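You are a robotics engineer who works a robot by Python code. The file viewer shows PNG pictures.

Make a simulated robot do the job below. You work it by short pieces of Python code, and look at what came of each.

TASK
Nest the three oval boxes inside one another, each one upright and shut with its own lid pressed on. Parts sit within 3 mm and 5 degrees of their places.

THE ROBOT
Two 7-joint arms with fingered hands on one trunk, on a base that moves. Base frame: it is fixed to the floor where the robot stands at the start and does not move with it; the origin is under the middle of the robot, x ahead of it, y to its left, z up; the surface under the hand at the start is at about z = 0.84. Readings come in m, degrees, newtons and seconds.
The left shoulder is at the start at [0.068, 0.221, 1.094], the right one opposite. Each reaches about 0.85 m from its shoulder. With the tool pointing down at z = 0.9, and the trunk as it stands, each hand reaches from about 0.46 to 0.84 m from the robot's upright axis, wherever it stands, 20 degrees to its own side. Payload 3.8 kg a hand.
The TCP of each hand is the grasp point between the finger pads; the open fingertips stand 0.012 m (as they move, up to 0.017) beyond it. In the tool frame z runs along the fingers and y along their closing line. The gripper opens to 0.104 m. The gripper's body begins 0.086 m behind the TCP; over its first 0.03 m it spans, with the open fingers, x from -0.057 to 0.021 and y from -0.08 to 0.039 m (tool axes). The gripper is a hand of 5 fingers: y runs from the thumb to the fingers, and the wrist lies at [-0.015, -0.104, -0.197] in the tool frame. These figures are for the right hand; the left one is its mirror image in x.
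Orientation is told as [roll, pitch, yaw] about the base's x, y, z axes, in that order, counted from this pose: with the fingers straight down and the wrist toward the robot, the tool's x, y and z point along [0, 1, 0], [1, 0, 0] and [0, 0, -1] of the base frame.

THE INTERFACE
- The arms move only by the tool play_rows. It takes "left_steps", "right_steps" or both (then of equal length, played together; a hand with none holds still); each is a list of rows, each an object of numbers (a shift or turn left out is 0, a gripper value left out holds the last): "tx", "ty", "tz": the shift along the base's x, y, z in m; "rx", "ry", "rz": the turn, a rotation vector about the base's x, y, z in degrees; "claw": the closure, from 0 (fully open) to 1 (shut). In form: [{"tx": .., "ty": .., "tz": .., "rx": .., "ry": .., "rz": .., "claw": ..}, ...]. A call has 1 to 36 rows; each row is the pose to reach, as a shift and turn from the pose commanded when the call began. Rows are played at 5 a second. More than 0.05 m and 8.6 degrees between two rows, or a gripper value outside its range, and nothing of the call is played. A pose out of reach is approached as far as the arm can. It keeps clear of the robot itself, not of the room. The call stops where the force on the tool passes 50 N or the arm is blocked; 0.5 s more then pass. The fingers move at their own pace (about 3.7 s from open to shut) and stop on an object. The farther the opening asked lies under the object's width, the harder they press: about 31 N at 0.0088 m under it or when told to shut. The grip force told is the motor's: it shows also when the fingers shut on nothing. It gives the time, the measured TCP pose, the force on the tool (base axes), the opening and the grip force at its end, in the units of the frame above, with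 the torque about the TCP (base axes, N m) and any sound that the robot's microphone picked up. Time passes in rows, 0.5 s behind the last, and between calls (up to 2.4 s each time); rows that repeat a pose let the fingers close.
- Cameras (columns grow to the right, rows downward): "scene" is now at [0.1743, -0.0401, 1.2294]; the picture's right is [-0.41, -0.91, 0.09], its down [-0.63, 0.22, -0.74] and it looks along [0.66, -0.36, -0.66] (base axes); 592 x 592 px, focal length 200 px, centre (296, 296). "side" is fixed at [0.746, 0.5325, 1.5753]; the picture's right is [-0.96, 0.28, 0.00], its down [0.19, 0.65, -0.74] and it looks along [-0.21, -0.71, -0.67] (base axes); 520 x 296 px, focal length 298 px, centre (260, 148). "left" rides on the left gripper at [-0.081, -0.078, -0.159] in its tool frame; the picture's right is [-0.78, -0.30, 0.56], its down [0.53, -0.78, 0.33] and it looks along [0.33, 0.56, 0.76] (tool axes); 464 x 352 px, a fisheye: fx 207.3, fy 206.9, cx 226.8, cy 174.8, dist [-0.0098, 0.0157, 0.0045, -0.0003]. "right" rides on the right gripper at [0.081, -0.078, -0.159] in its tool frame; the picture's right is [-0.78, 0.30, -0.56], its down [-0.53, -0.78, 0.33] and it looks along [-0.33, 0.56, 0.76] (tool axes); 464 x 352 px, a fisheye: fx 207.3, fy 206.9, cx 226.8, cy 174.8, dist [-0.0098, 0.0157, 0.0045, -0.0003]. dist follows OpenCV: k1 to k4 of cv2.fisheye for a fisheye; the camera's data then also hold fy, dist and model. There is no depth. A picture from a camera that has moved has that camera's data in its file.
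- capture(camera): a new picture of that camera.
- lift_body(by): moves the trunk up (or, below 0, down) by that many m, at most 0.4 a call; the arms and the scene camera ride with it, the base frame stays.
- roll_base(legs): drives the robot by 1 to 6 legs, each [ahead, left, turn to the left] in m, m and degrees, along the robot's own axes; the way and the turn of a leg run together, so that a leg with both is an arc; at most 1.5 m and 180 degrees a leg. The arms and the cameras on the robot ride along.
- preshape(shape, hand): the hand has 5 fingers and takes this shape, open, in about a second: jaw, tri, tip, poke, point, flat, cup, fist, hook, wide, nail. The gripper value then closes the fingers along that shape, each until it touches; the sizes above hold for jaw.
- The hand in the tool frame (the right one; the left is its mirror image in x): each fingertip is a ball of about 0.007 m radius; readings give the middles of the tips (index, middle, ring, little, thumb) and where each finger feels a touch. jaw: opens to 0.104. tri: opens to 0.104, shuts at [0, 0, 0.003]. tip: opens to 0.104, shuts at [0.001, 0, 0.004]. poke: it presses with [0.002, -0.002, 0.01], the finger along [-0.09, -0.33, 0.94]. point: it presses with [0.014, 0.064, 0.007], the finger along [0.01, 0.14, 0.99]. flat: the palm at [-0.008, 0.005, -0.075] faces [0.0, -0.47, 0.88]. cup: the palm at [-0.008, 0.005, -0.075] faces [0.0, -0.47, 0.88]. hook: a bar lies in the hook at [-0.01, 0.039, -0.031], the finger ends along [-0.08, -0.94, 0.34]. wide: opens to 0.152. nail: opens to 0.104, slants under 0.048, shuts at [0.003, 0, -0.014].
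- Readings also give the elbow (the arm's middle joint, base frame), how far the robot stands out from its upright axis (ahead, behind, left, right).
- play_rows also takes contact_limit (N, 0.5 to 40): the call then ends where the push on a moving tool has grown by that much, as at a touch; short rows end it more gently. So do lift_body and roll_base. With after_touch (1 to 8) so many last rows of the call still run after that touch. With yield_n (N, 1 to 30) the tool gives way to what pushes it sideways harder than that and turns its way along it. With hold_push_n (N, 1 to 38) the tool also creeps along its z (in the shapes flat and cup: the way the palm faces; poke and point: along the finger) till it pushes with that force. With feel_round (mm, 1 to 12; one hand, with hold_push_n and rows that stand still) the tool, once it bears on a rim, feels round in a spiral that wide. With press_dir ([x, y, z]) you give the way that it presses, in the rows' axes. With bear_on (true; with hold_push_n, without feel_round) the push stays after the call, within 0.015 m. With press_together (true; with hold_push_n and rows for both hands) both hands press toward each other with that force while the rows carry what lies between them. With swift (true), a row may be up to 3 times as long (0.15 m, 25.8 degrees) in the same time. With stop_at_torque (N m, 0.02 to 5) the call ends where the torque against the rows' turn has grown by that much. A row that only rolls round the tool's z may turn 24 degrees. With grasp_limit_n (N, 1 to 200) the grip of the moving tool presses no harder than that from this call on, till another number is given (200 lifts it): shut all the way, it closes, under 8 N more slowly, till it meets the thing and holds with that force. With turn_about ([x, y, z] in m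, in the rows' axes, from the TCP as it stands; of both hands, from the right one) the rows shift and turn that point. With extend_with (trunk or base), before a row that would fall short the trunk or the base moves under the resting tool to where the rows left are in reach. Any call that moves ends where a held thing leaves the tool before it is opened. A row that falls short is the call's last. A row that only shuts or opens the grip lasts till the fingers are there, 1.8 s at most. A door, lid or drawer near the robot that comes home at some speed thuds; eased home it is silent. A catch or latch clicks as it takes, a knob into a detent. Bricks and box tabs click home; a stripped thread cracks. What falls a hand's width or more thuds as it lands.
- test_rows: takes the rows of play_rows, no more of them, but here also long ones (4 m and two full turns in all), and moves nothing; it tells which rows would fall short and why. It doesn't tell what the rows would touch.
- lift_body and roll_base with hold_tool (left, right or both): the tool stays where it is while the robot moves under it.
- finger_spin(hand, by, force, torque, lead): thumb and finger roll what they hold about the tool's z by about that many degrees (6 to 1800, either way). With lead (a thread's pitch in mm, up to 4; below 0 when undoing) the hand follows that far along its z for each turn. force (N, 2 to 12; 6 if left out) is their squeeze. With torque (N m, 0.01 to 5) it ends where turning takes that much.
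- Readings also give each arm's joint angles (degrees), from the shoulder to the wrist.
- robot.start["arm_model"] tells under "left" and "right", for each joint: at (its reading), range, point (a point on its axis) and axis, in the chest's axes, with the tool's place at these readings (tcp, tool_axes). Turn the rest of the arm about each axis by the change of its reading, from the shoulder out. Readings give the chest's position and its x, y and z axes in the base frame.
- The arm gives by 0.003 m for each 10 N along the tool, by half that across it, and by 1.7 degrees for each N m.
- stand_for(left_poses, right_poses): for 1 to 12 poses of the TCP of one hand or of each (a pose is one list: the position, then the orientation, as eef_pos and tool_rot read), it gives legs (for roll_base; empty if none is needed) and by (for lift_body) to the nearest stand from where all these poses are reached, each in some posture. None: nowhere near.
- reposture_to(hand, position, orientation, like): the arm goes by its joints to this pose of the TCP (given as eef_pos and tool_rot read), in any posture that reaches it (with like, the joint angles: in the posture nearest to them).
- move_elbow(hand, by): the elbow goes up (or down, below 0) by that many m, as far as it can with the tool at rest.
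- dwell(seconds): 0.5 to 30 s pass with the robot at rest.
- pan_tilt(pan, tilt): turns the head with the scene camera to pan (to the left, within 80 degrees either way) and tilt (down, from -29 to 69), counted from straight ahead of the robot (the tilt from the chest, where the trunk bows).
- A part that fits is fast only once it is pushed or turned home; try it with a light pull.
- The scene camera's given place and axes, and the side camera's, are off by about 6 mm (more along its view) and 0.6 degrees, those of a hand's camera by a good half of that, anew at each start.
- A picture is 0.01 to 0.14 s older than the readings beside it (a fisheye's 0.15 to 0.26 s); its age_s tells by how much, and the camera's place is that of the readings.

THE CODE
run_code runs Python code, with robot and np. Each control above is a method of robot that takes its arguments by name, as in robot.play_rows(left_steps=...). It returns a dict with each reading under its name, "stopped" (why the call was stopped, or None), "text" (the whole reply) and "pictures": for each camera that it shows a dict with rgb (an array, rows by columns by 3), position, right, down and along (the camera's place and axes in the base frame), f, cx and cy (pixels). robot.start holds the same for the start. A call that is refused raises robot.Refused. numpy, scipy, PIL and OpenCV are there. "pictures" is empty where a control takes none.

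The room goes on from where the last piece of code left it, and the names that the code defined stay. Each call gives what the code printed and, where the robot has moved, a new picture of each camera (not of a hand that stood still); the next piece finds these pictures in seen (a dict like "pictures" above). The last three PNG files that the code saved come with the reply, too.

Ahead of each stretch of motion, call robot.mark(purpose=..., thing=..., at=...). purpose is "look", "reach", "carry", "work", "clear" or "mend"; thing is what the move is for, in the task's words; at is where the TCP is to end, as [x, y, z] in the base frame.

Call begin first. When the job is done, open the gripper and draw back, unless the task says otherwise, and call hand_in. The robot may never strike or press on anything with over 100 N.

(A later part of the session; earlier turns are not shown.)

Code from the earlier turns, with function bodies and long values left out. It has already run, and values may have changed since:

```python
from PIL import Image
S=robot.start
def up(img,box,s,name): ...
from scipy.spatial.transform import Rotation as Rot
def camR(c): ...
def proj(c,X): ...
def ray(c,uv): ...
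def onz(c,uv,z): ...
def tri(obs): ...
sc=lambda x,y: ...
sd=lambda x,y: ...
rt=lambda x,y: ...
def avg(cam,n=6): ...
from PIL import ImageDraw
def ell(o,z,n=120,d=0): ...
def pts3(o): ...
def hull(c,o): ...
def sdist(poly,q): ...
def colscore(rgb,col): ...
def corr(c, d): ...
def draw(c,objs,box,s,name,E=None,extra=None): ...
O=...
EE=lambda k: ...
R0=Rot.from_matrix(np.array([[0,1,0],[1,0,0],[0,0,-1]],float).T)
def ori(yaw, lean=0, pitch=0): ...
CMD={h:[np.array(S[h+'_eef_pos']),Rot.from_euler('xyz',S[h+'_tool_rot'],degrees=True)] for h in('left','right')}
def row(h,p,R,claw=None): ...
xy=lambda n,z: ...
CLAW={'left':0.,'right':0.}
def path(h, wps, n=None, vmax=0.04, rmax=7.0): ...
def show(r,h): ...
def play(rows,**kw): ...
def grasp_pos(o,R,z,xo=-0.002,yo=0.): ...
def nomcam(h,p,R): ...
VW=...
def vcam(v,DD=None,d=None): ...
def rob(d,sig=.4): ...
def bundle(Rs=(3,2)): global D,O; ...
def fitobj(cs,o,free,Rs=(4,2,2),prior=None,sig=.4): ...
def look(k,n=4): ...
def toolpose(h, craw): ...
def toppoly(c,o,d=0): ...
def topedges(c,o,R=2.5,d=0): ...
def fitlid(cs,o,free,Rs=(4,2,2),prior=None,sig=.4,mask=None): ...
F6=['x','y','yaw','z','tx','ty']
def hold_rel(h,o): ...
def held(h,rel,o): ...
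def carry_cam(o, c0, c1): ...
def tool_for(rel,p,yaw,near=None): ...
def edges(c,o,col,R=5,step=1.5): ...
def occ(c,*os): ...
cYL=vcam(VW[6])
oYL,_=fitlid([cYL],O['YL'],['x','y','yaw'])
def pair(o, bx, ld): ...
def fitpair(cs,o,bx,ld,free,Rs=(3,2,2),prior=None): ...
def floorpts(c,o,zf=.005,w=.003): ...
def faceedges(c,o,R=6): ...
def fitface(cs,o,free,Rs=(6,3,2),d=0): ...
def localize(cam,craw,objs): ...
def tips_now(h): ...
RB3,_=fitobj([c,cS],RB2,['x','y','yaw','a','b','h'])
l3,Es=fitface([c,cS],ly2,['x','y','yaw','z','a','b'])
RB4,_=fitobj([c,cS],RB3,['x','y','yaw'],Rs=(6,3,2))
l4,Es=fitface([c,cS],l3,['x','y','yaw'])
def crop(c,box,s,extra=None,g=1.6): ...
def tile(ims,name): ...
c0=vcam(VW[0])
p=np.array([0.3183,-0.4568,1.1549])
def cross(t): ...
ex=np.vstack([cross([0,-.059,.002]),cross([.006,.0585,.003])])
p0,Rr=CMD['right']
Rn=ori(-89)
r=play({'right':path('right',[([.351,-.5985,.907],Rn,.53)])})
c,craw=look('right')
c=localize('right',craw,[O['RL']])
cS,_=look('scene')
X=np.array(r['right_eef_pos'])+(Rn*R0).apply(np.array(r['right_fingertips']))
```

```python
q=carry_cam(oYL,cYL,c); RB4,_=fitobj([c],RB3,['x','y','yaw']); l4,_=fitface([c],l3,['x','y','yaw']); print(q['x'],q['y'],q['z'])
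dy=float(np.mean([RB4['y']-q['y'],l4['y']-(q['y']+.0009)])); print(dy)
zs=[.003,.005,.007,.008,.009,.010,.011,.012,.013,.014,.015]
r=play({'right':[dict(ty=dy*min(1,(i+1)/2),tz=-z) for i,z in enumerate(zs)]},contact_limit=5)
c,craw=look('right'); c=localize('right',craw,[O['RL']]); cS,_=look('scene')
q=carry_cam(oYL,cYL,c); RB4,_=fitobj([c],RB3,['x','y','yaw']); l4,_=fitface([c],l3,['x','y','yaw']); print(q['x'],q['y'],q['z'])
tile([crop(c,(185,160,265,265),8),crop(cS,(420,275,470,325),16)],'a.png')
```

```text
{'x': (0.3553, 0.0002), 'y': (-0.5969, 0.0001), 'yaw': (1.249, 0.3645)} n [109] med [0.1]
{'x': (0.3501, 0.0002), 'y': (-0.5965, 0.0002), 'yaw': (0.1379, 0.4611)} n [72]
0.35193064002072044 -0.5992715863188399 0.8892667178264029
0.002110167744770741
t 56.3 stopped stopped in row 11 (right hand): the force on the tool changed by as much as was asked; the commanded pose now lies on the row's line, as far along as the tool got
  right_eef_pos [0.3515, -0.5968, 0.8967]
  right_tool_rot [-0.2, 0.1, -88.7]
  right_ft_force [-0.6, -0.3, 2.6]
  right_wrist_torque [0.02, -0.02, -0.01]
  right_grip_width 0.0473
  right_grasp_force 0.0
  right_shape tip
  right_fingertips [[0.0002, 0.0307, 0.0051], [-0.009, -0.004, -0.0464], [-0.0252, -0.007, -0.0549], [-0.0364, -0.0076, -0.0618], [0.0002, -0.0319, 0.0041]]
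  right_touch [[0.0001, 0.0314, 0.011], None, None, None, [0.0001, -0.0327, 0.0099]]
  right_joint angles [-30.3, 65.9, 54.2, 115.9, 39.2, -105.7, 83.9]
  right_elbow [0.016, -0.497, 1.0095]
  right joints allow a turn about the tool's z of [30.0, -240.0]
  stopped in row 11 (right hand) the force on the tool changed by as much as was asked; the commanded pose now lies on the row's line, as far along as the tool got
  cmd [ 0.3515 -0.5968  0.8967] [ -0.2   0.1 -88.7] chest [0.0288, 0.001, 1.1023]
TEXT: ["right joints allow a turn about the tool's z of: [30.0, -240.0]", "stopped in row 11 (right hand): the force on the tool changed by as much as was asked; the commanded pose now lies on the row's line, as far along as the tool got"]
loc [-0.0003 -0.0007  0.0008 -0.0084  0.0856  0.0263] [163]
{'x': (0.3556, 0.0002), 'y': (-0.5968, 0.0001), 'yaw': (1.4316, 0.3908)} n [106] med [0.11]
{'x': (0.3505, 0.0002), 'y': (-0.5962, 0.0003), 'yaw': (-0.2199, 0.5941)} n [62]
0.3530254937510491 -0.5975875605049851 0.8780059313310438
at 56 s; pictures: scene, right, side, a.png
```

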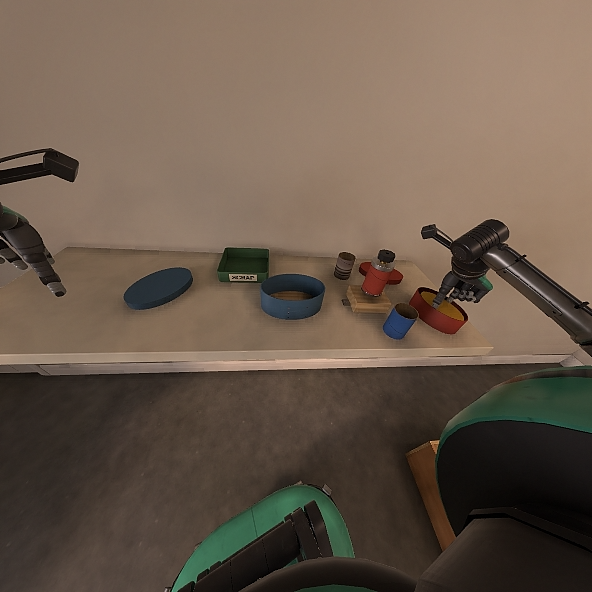

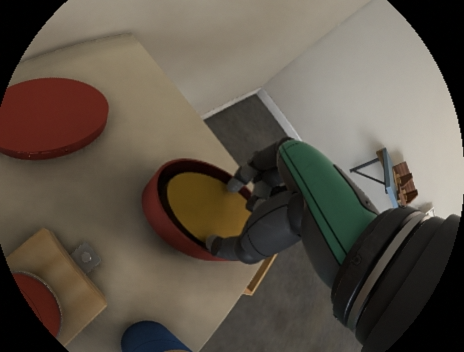

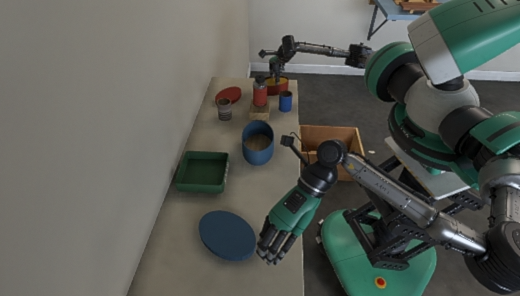

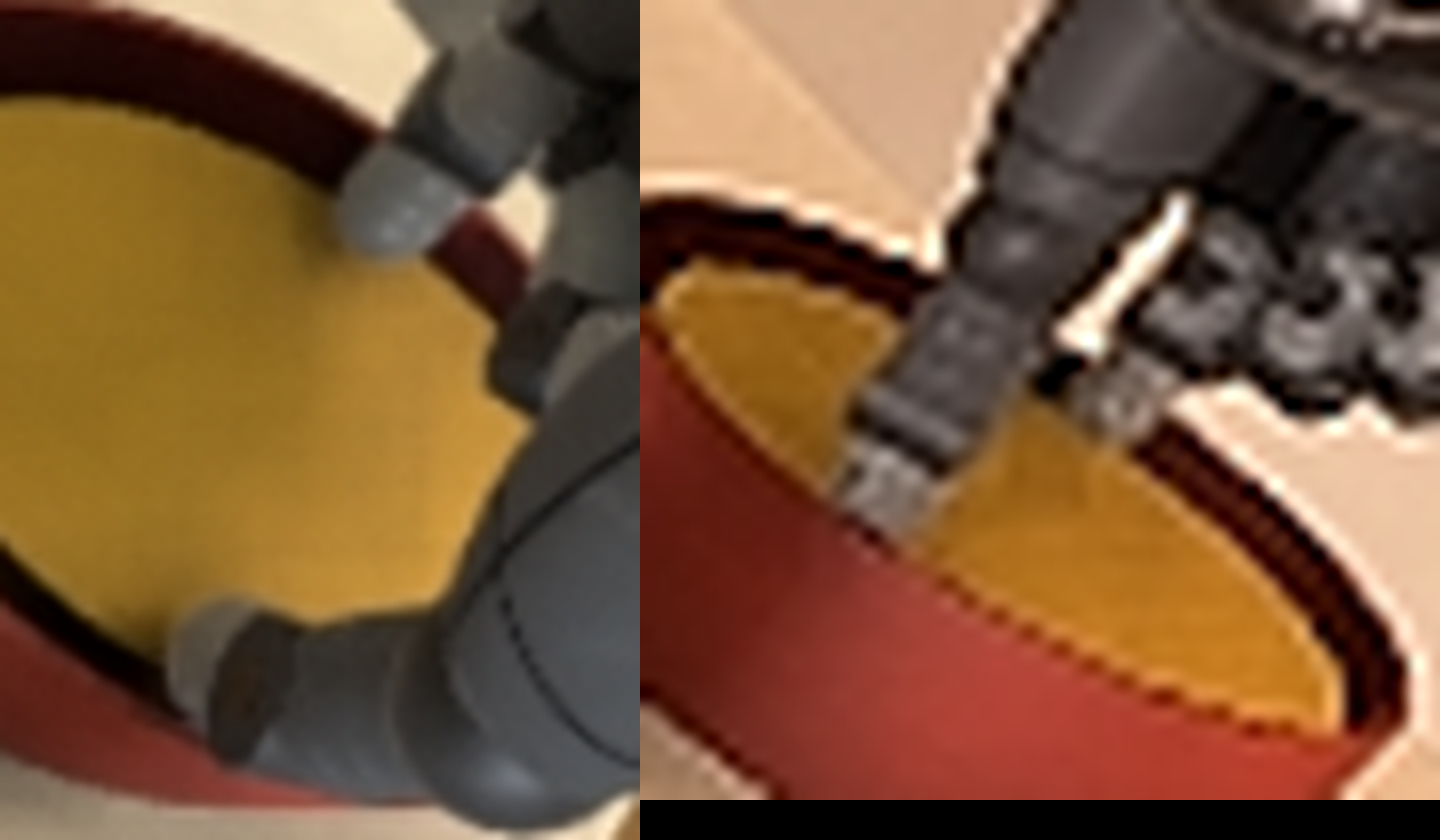

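```python
r=play({'right':[dict(claw=.59),dict(claw=.59)]},grasp_limit_n=4)
if r['right_grasp_force']>1.5:
    r=play({'right':[dict(tx=.00125*i,tz=.0002) for i in(1,2,3,4)]})
c,craw=look('right'); c=localize('right',craw,[O['RL']]); cS,_=look('scene')
q=carry_cam(oYL,cYL,c); RB4,_=fitobj([c],RB3,['x','y','yaw'],Rs=(6,3,2)); l4,_=fitface([c],dict(l3,x=.352),['x','y','yaw']); print(q['x'],q['y'],q['z'])
tile([crop(c,(135,150,265,275),7),crop(cS,(405,270,475,335),12)],'a.png')
```

```text
t 57.2 stopped None
  right_eef_pos [0.3514, -0.5966, 0.8967]
  right_tool_rot [-0.3, 0.1, -88.7]
  right_ft_force [0.8, 0.6, 1.6]
  right_mean force [0.15, 0.12, 2.42]
  right_wrist_torque [0.08, -0.05, -0.04]
  right_grip_width 0.0467
  right_grasp_force 4.6
  right_shape tip
  right_fingertips [[0.0002, 0.0307, 0.0051], [-0.0083, -0.0034, -0.0515], [-0.0253, -0.0085, -0.061], [-0.0356, -0.0081, -0.0662], [0.0002, -0.0314, 0.0029]]
  right_touch [[-0.0024, 0.0321, 0.0114], None, None, None, [-0.0043, -0.0332, 0.011]]
  right_joint angles [-30.4, 65.9, 54.2, 115.9, 39.3, -105.7, 84.0]
  right_elbow [0.016, -0.497, 1.0095]
  right joints allow a turn about the tool's z of [30.0, -240.0]
  cmd [ 0.3515 -0.5968  0.8967] [ -0.2   0.1 -88.7] chest [0.0288, 0.001, 1.1023]
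TEXT: ["right joints allow a turn about the tool's z of: [30.0, -240.0]"]
t 58.5 stopped None
  right_eef_pos [0.3552, -0.5969, 0.8964]
  right_tool_rot [-0.3, 0.0, -88.9]
  right_ft_force [-0.9, 0.3, 1.3]
  right_wrist_torque [0.03, 0.05, -0.04]
  right_grip_width 0.0465
  right_grasp_force 4.3
  right_shape tip
  right_fingertips [[0.0002, 0.0307, 0.0051], [-0.0085, -0.0036, -0.0544], [-0.0247, -0.0063, -0.0619], [-0.0369, -0.0067, -0.0678], [-0.0005, -0.0312, 0.0032]]
  right_touch [[-0.002, 0.0324, 0.0112], None, None, None, [-0.0047, -0.0337, 0.0113]]
  right_joint angles [-29.9, 67.0, 53.4, 115.1, 39.8, -105.5, 84.5]
  right_elbow [0.0202, -0.5001, 1.0132]
  right joints allow a turn about the tool's z of [30.0, -240.0]
  cmd [ 0.3565 -0.5968  0.8969] [ -0.2   0.1 -88.7] chest [0.0288, 0.0008, 1.1023]
TEXT: ["right joints allow a turn about the tool's z of: [30.0, -240.0]"]
loc [-0.0006  0.0002  0.0013 -0.1455  0.1116 -0.078 ] [142]
{'x': (0.3553, 0.0002), 'y': (-0.597, 0.0002), 'yaw': (0.535, 0.4089)} n [107] med [0.15]
{'x': (0.3535, 0.0002), 'y': (-0.5964, 0.0003), 'yaw': (1.3648, 0.5807)} n [64]
0.35628767734102523 -0.596795436513015 0.879431783836218
at 58 s; pictures: scene, right, side, a.png
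```

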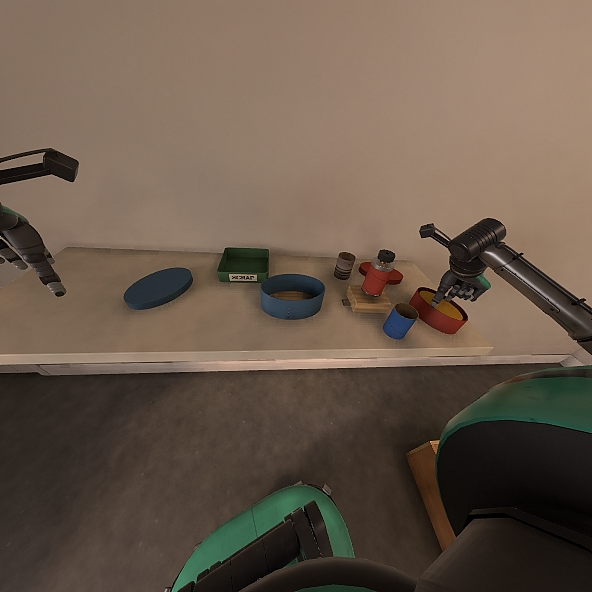

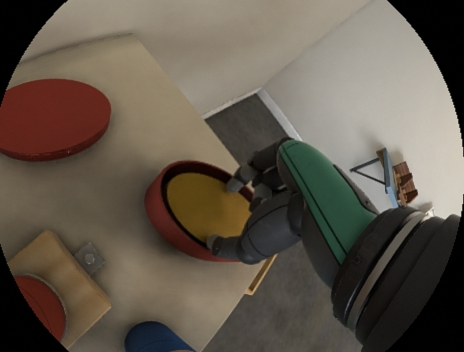

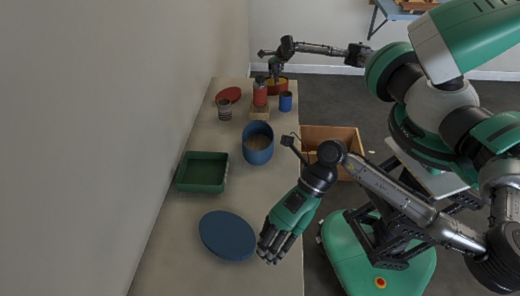

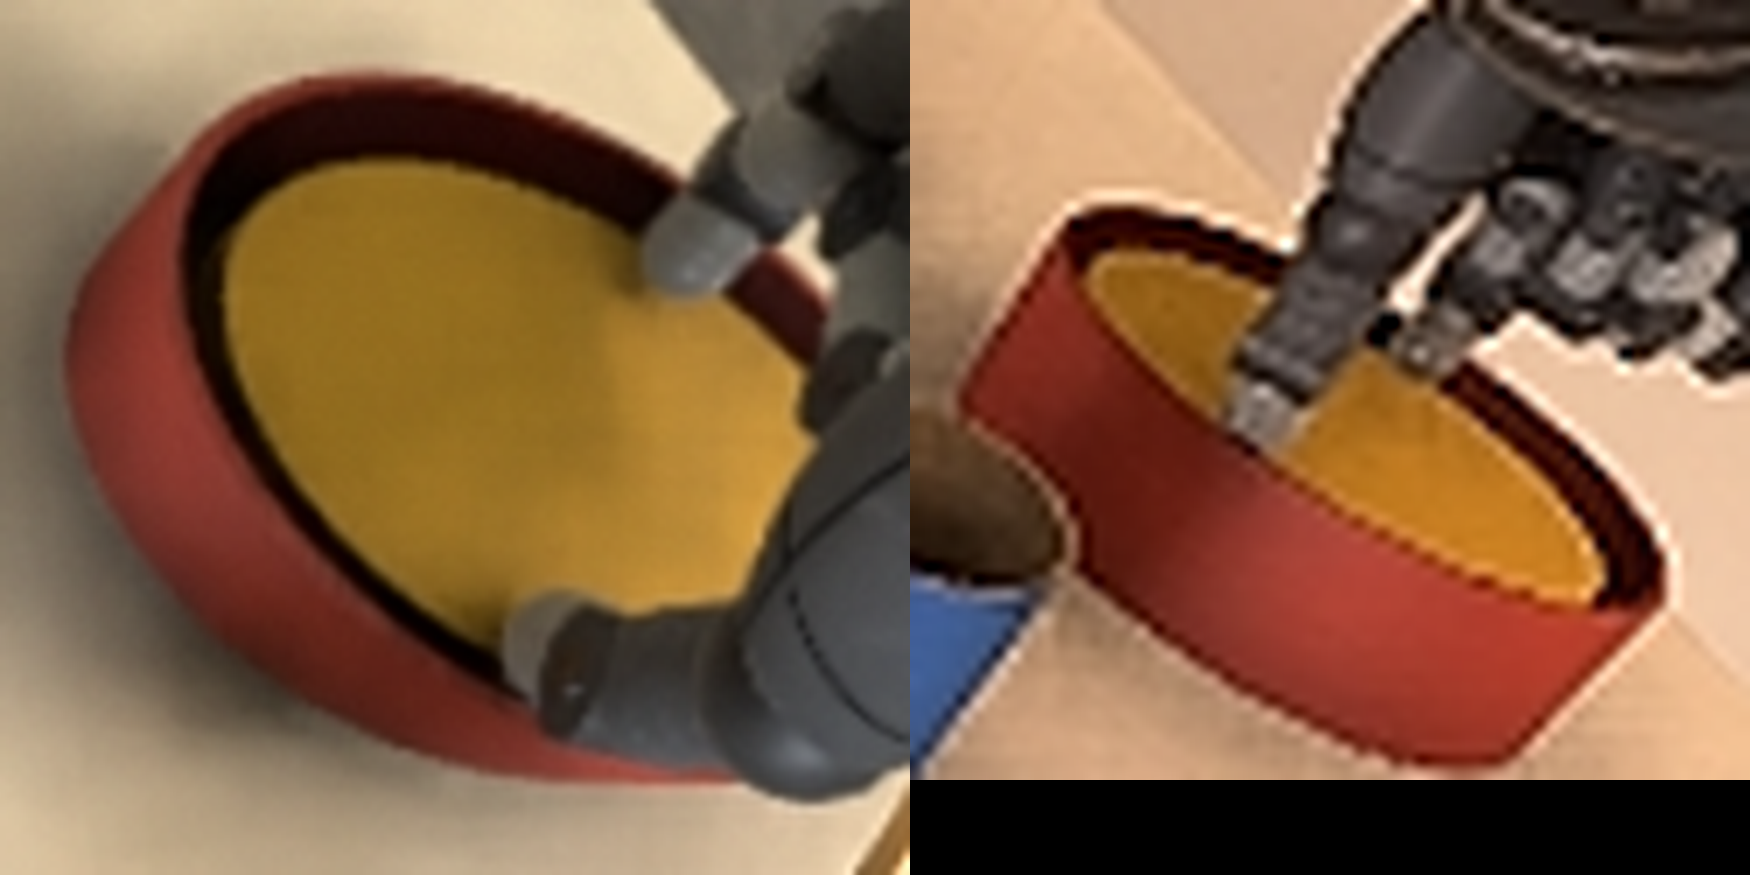

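```python
a=dict(tx=.0019,ty=-.0003)
rows=[dict(tx=.001,ty=-.0002),dict(a),dict(a),dict(a,claw=.525),dict(a,claw=.525,tz=.002),dict(a,tz=.006),dict(a,tz=.014),dict(a,tz=.024,claw=.48),dict(a,tz=.032,claw=.43)]
r=play({'right':rows})
c,craw=look('right'); c=localize('right',craw,[O['RL']]); cS=localize('scene',avg('scene'),[O['BB'],O['BL'],O['RL']])
RB4,_=fitobj([c,cS],RB3,['x','y','yaw']); l4,Es=fitface([c,cS],dict(l3,x=.354),['x','y','yaw','z'])
draw(c,[l4,RB4],(130,140,290,280),6,'a.png',Es[0])
```

```text
t 60.7 stopped None
  right_eef_pos [0.357, -0.5973, 0.9289]
  right_tool_rot [-0.3, 0.0, -88.9]
  right_ft_force [-0.8, 0.1, 0.3]
  right_wrist_torque [-0.03, -0.02, 0.0]
  right_grip_width 0.0579
  right_grasp_force 0.0
  right_shape tip
  right_fingertips [[-0.0006, 0.0357, 0.0042], [-0.009, -0.0038, -0.0468], [-0.0243, -0.0076, -0.0549], [-0.0356, -0.0081, -0.0622], [0.0006, -0.0371, 0.0026]]
  right_joint angles [-27.4, 68.9, 55.8, 114.5, 41.4, -109.4, 82.3]
  right_elbow [0.0277, -0.5035, 1.0219]
  right joints allow a turn about the tool's z of [20.0, -230.0]
  cmd [ 0.3584 -0.5971  0.9289] [ -0.2   0.1 -88.7] chest [0.029, 0.0008, 1.1023]
TEXT: ["right joints allow a turn about the tool's z of: [20.0, -230.0]"]
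loc [-0.0002  0.0002  0.0002 -0.0532 -0.0139 -0.0185] [111]
loc [ 0.0001  0.     -0.0002  0.0036 -0.0032  0.0029] [116, 117, 43]
{'x': (0.3548, 0.0002), 'y': (-0.5968, 0.0001), 'yaw': (0.7836, 0.4358)} n [112, 89] med [0.14, 0.22]
{'x': (0.3558, 0.0002), 'y': (-0.5966, 0.0003), 'yaw': (1.1849, 0.4292), 'z': (0.8668, 0.0005)} n [81, 66]
at 61 s; pictures: scene, right, side, a.png
```

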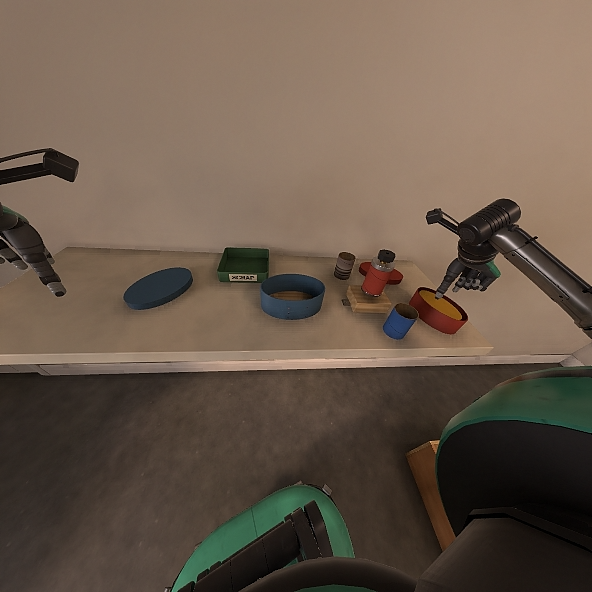

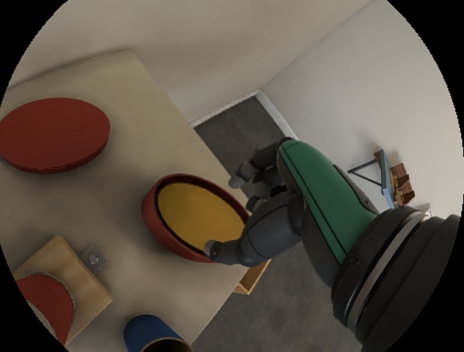

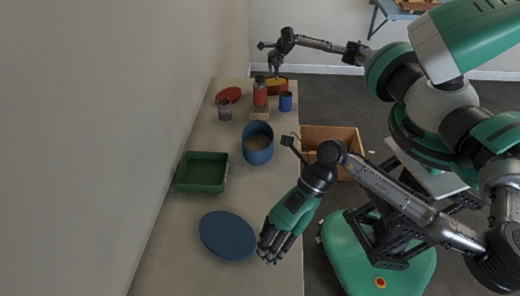

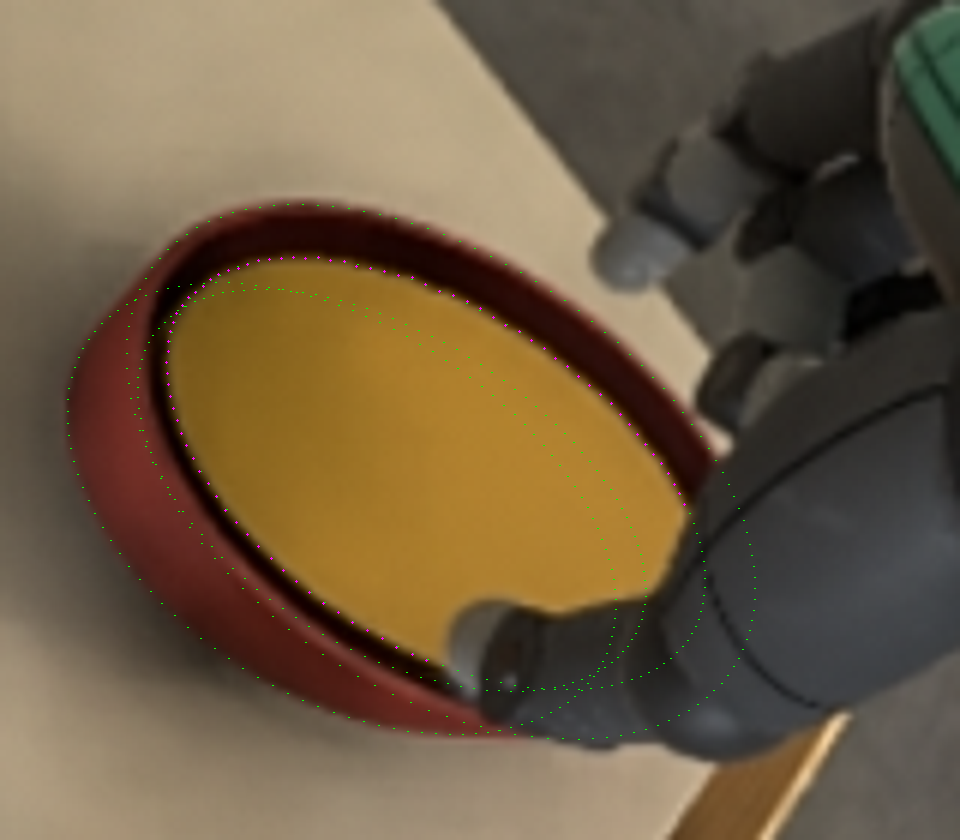

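```python
RL=O['RL']; Rr=ori(RL['yaw']-90,6)
def gp(o,R,zc,off=(0,-.0008,.0035)): return np.array([o['x'],o['y'],zc])-(R*R0).apply(off)
g=gp(RL,Rr,.8553); print(g)
CMD['right'][0]=np.array([.3574,-.5973,.9289])
robot.mark(purpose='reach',thing='lid of the middle red box',at=[float(x) for x in g])
rr=path('right',[([.45,-.605,.955],ori(-70,4),.22),(g+[-.012,0,.07],ori(-50,6),.03),(g+[0,0,.035],Rr,0.)])
t=robot.test_rows(right_steps=rr)['text']; print(len(rr),t)
if t.startswith('every row'): r=play({'right':rr},grasp_limit_n=25)
c,craw=look('right'); cS,_=look('scene'); cD,_=look('side')
o,Es=fitlid([c],RL,['x','y','yaw']); print(craw['position'],nomcam('right',*CMD['right']))
draw(c,[o],(120,140,300,290),5,'a.png',Es[0]); tile([crop(cS,(330,190,480,330),5),crop(cD,(200,30,310,130),7)],'b.png')
```

```text
[ 0.5666 -0.5917  0.8588]
10 every row is in reach
right fingertips at the last pose, as now bent (base frame): [[0.591, -0.618, 0.889], [0.554, -0.598, 0.939], [0.539, -0.607, 0.945], [0.53, -0.614, 0.951], [0.542, -0.564, 0.89]]
t 63.1 stopped None
  right_eef_pos [0.5677, -0.5899, 0.8924]
  right_tool_rot [5.9, 0.2, -48.6]
  right_ft_force [0.3, 0.2, 0.3]
  right_wrist_torque [0.01, 0.01, 0.04]
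  right_grip_width 0.0971
  right_grasp_force 0.0
  right_shape tip
  right_fingertips [[-0.0003, 0.0568, 0.0031], [-0.009, -0.0038, -0.0468], [-0.0243, -0.0076, -0.0549], [-0.0356, -0.0081, -0.0622], [-0.0006, -0.0592, 0.0018]]
  right_joint angles [-38.3, 103.1, 40.7, 80.4, 71.8, -54.9, 60.5]
  right_elbow [0.1472, -0.4998, 1.1295]
  right joints allow a turn about the tool's z of [80.0, -80.0]
  cmd [ 0.5666 -0.5917  0.8938] [  6.      -0.     -48.1864] chest [0.0292, 0.0007, 1.1019]
TEXT: ["right joints allow a turn about the tool's z of: [80.0, -80.0]"]
{'x': (0.5664, 0.0002), 'y': (-0.5915, 0.0002), 'yaw': (42.2195, 0.4075)} n [134] [12] med [0.19]
[ 0.5644 -0.4898  1.0605] [ 0.5622 -0.491   1.0604]
at 64 s; pictures: scene, right, side, a.png, b.png
```

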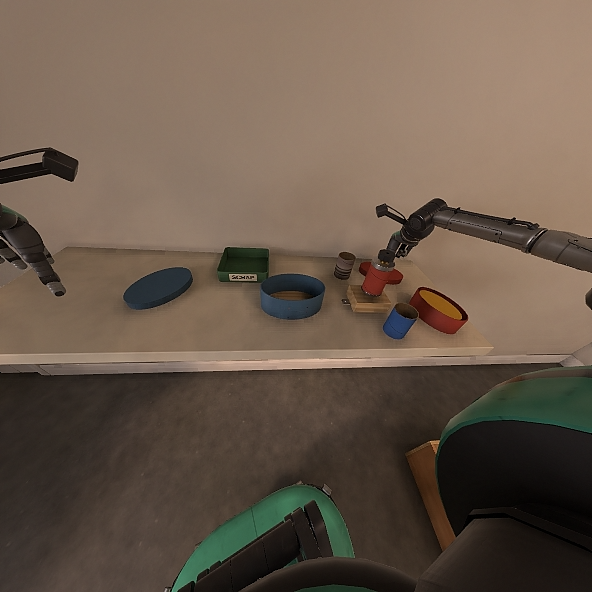

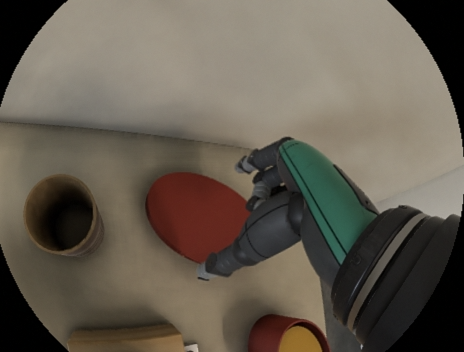

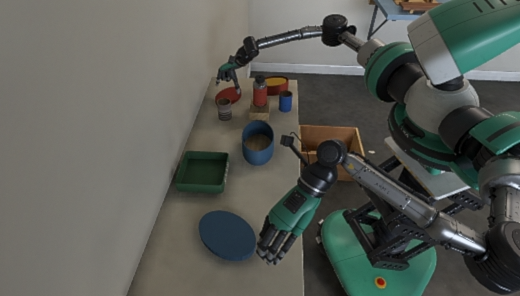

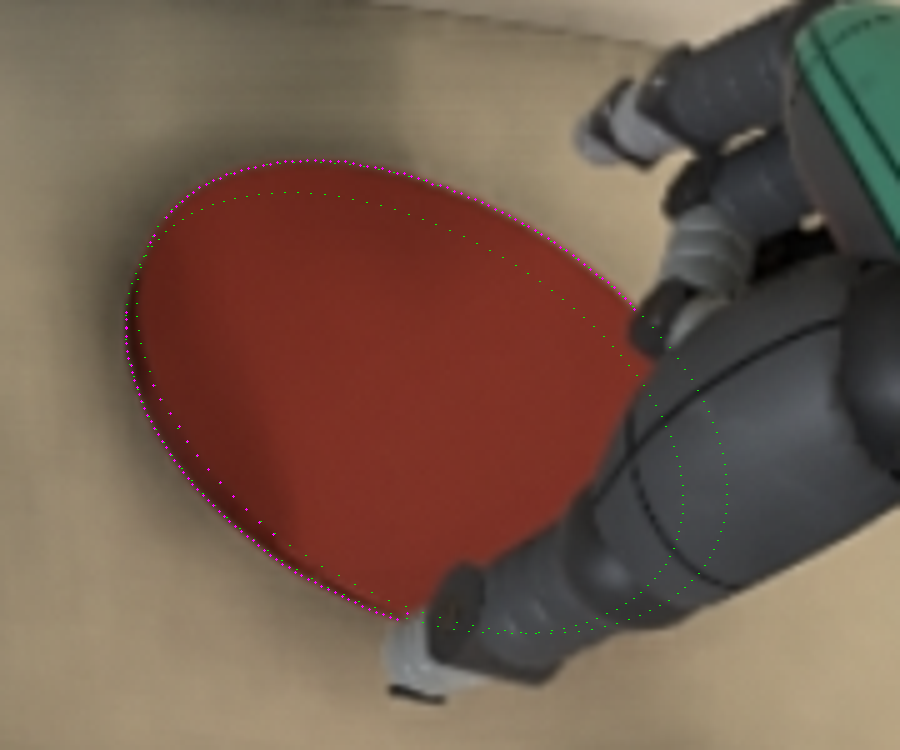

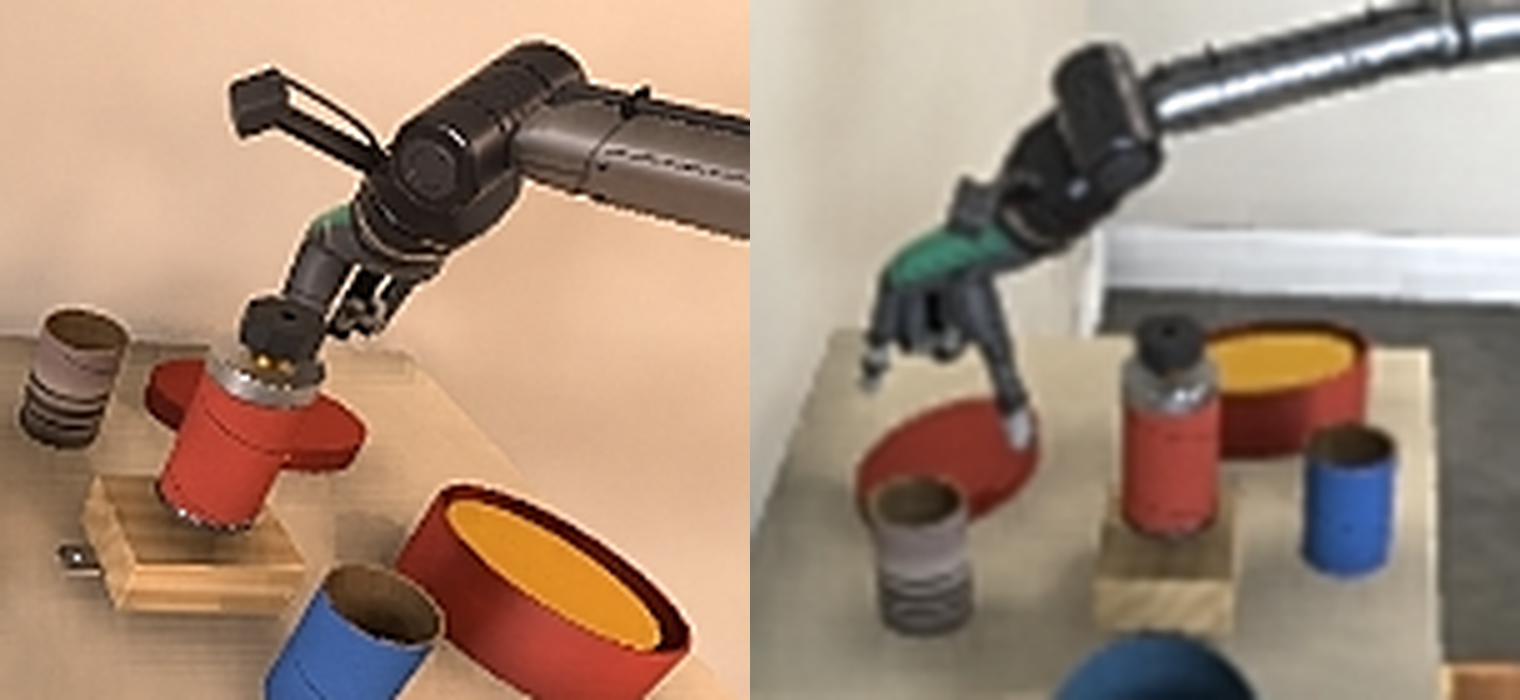

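```python
print(tri([(cS,(414.5,221.8)),(cD,(252.6,54.0))]))
print(tri([(cS,(330+286/5-.5,190+312/5-.5)),(cD,(200+420/7-.5,30+328/7-.5))]))
def fk(h,r):
    m=S['arm_model'][h]; q=np.array(r[h+'_joint angles'])-m['at']; pts=np.array(m['point']+[m['tcp']],float); ax=np.array(m['axis'],float)
    for i in range(7):
        Rr=Rot.from_rotvec(ax[i]*np.radians(q[i])); pts[i+1:]=Rr.apply(pts[i+1:]-pts[i])+pts[i]
        if i<6: ax[i+1:]=Rr.apply(ax[i+1:])
    A=np.array(r['chest axes']); return pts@A+r['chest position'],ax@A
pts,ax=fk('right',r); print(pts[5],ax[5],pts[7])
print(carry_cam(oYL,cYL,c))
```

```text
(array([ 0.4728, -0.5036,  1.0745]), [array([-0.1,  0.1]), array([-0. , -0.1])])
(array([ 0.4633, -0.4407,  1.011 ]), [array([ 0.2, -0.3]), array([0. , 0.2])])
[ 0.4722 -0.5349  1.0886] [ 0.0541 -0.882   0.4682] [ 0.5669 -0.5894  0.8935]
{'x': np.float64(0.5696730015281206), 'y': np.float64(-0.5886532192386613), 'yaw': np.float64(-138.87584453768307), 'a': np.float64(0.05966198839354017), 'b': np.float64(0.03308967614185175), 'h': np.float64(0.020595546794156917), 'z': np.float64(0.8766830997441684), 'col': 'yellow', 'tx': np.float64(3.8528016916969614), 'ty': np.float64(-3.998907475129344)}
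at 64 s; pictures: none, as the robot has not moved
```

```python
VW.append(dict(cam='right',c=craw,objs=['RL'],d=np.zeros(6)))
CMD['right'][0]=CMD['right'][0]+[.0018,.0015,0]
rr=path('right',[(g,Rr)],vmax=.014)
rr+=[dict(rr[-1],claw=.26)]
r=play({'right':rr},grasp_limit_n=25)
c,craw=look('right'); c=localize('right',craw,[RB4])
RLm=dict(RL,a=.0742,b=.0468,h=.0200)
o,Es=fitlid([c],RLm,['x','y','yaw']); fitlid([c],RLm,F6); print(carry_cam(oYL,cYL,c))
draw(c,[o],(130,130,300,290),6,'a.png',Es[0])
```

```text
t 68.0 stopped None
  right_eef_pos [0.5646, -0.593, 0.8572]
  right_tool_rot [5.9, 0.3, -48.6]
  right_ft_force [-1.0, 0.3, -0.7]
  right_wrist_torque [0.0, -0.01, -0.03]
  right_grip_width 0.0895
  right_grasp_force 25.5
  right_shape tip
  right_fingertips [[0.0005, 0.0496, 0.0035], [-0.0094, -0.0036, -0.0523], [-0.0249, -0.0068, -0.0604], [-0.0356, -0.0071, -0.0659], [0.0, -0.0521, 0.0035]]
  right_touch [[0.0009, 0.0457, -0.003], None, None, None, [0.0007, -0.0481, -0.0007]]
  right_joint angles [-41.8, 103.5, 38.5, 80.0, 70.9, -49.8, 63.3]
  right_elbow [0.1501, -0.504, 1.1253]
  right joints allow a turn about the tool's z of [80.0, -80.0]
  cmd [ 0.5666 -0.5917  0.8588] [  6.       0.     -48.1864] chest [0.0292, 0.0007, 1.1019]
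TEXT: ["right joints allow a turn about the tool's z of: [80.0, -80.0]"]
loc [-0.0001  0.0003 -0.0002 -0.0677 -0.0053  0.0357] [43]
{'x': (0.567, 0.0002), 'y': (-0.5924, 0.0002), 'yaw': (42.5784, 0.5365)} n [109] [18] med [0.16]
{'x': (0.5664, 0.0007), 'y': (-0.5921, 0.0004), 'yaw': (41.5954, 0.7876), 'z': (0.8416, 0.0013), 'tx': (-0.9432, 0.5963), 'ty': (-0.7356, 1.2957)} n [107] [18] med [0.07]
{'x': np.float64(0.5665883468677051), 'y': np.float64(-0.5914878053622139), 'yaw': np.float64(-138.9735232896156), 'a': np.float64(0.05966198839354017), 'b': np.float64(0.03308967614185175), 'h': np.float64(0.020595546794156917), 'z': np.float64(0.8409457436320434), 'col': 'yellow', 'tx': np.float64(3.9287000568994417), 'ty': np.float64(-3.9575294031006343)}
at 68 s; pictures: scene, right, side, a.png
```

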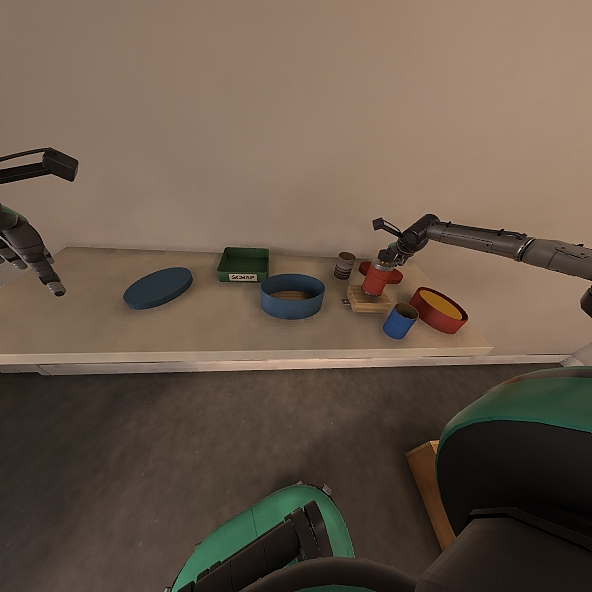

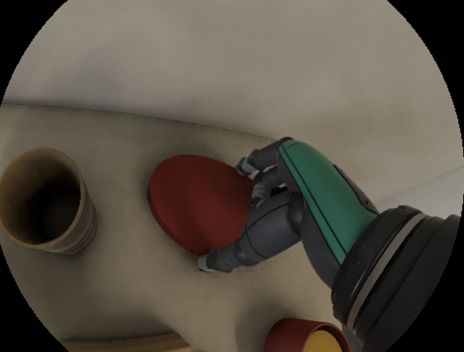

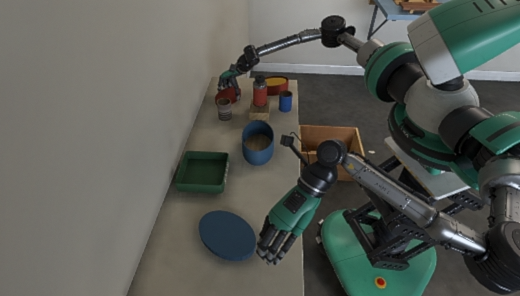

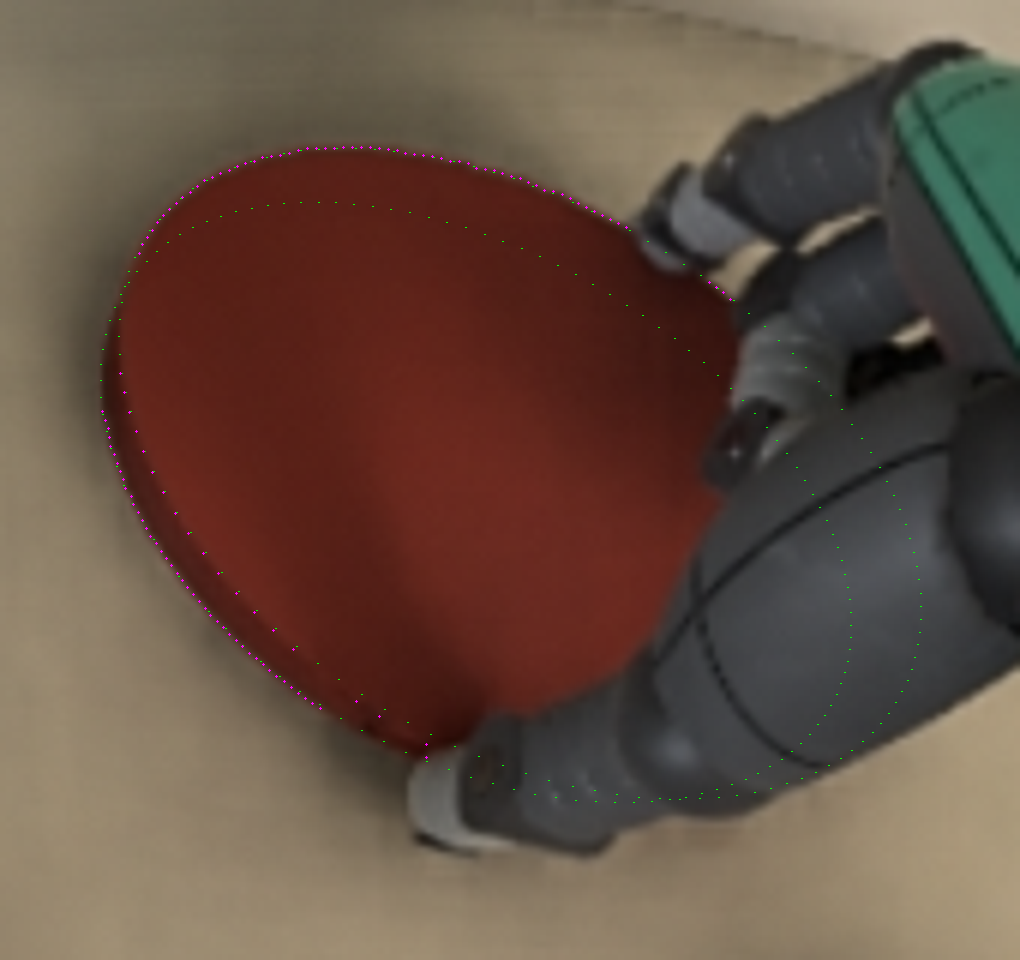

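```python
CMD['right'][0]=np.array([.5660,-.5922,.858])
oRL=dict(o,yaw=42.1); cRL=c; rel=hold_rel('right',oRL)
RBn=dict(O['RB'],x=.3544,y=-.5969,yaw=1.3)
p,R=tool_for(rel,[RBn['x'],RBn['y'],.8917+.016],RBn['yaw'],-88); print(p,R.as_euler('xyz',degrees=True))
robot.mark(purpose='carry',thing='lid of the middle red box',at=[float(p[0]),float(p[1]),float(p[2]-.031)])
p0,Rr=CMD['right']
rr=path('right',[(p0+[0,0,.04],Rr),([.53,-.60,.95],ori(-55,6)),([.44,-.603,.965],ori(-73,6)),(p+[.008,0,.022],ori(-88,6)),(p,R)],vmax=.03,rmax=6)
t=robot.test_rows(right_steps=rr)['text']; print(len(rr),t)
if t.startswith('every row'): r=play({'right':rr})
c,craw=look('right'); cS=localize('scene',avg('scene'),[O['BB'],O['BL']]); cD,_=look('side',6)
oh=carry_cam(oRL,cRL,c); print({k:round(float(v),4) for k,v in oh.items() if k!='col'})
draw(c,[oh,RBn],(120,130,300,290),6,'a.png'); draw(cS,[oh,RBn],(400,255,495,340),11,'b.png'); draw(cD,[oh,RBn],(245,55,305,105),15,'c.png')
```

```text
[ 0.3538 -0.5961  0.9248] [  6.       0.     -88.9864]
13 every row is in reach
right fingertips at the last pose, as now bent (base frame): [[0.354, -0.647, 0.921], [0.338, -0.593, 0.976], [0.321, -0.59, 0.982], [0.31, -0.591, 0.987], [0.352, -0.545, 0.922]]
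t 71.0 stopped None
  right_eef_pos [0.3533, -0.5948, 0.9257]
  right_tool_rot [5.7, 0.3, -89.1]
  right_ft_force [0.2, -0.7, -0.6]
  right_wrist_torque [0.01, 0.01, 0.0]
  right_grip_width 0.0895
  right_grasp_force 24.5
  right_shape tip
  right_fingertips [[-0.0003, 0.0501, 0.0048], [-0.009, -0.0033, -0.0571], [-0.0251, -0.0052, -0.0648], [-0.037, -0.0051, -0.0714], [-0.0004, -0.0537, 0.003]]
  right_touch [[0.0015, 0.0452, -0.003], None, None, None, [0.0014, -0.0488, -0.0019]]
  right_joint angles [-26.6, 62.7, 57.2, 118.4, 38.8, -106.3, 82.7]
  right_elbow [0.0092, -0.4915, 0.9979]
  right joints allow a turn about the tool's z of [30.0, -200.0]
  cmd [ 0.3538 -0.5961  0.9248] [  6.       0.     -88.9864] chest [0.0288, -0.0006, 1.1034]
TEXT: ["right joints allow a turn about the tool's z of: [30.0, -200.0]"]
loc [ 0.0001  0.     -0.0002  0.0012 -0.0047 -0.0001] [114, 117]
{'x': 0.3551, 'y': -0.5977, 'yaw': 1.5041, 'a': 0.0742, 'b': 0.0468, 'h': 0.02, 'z': 0.9072, 'tx': 0.0662, 'ty': 0.049}
at 71 s; pictures: scene, right, side, a.png, b.png, c.png
```

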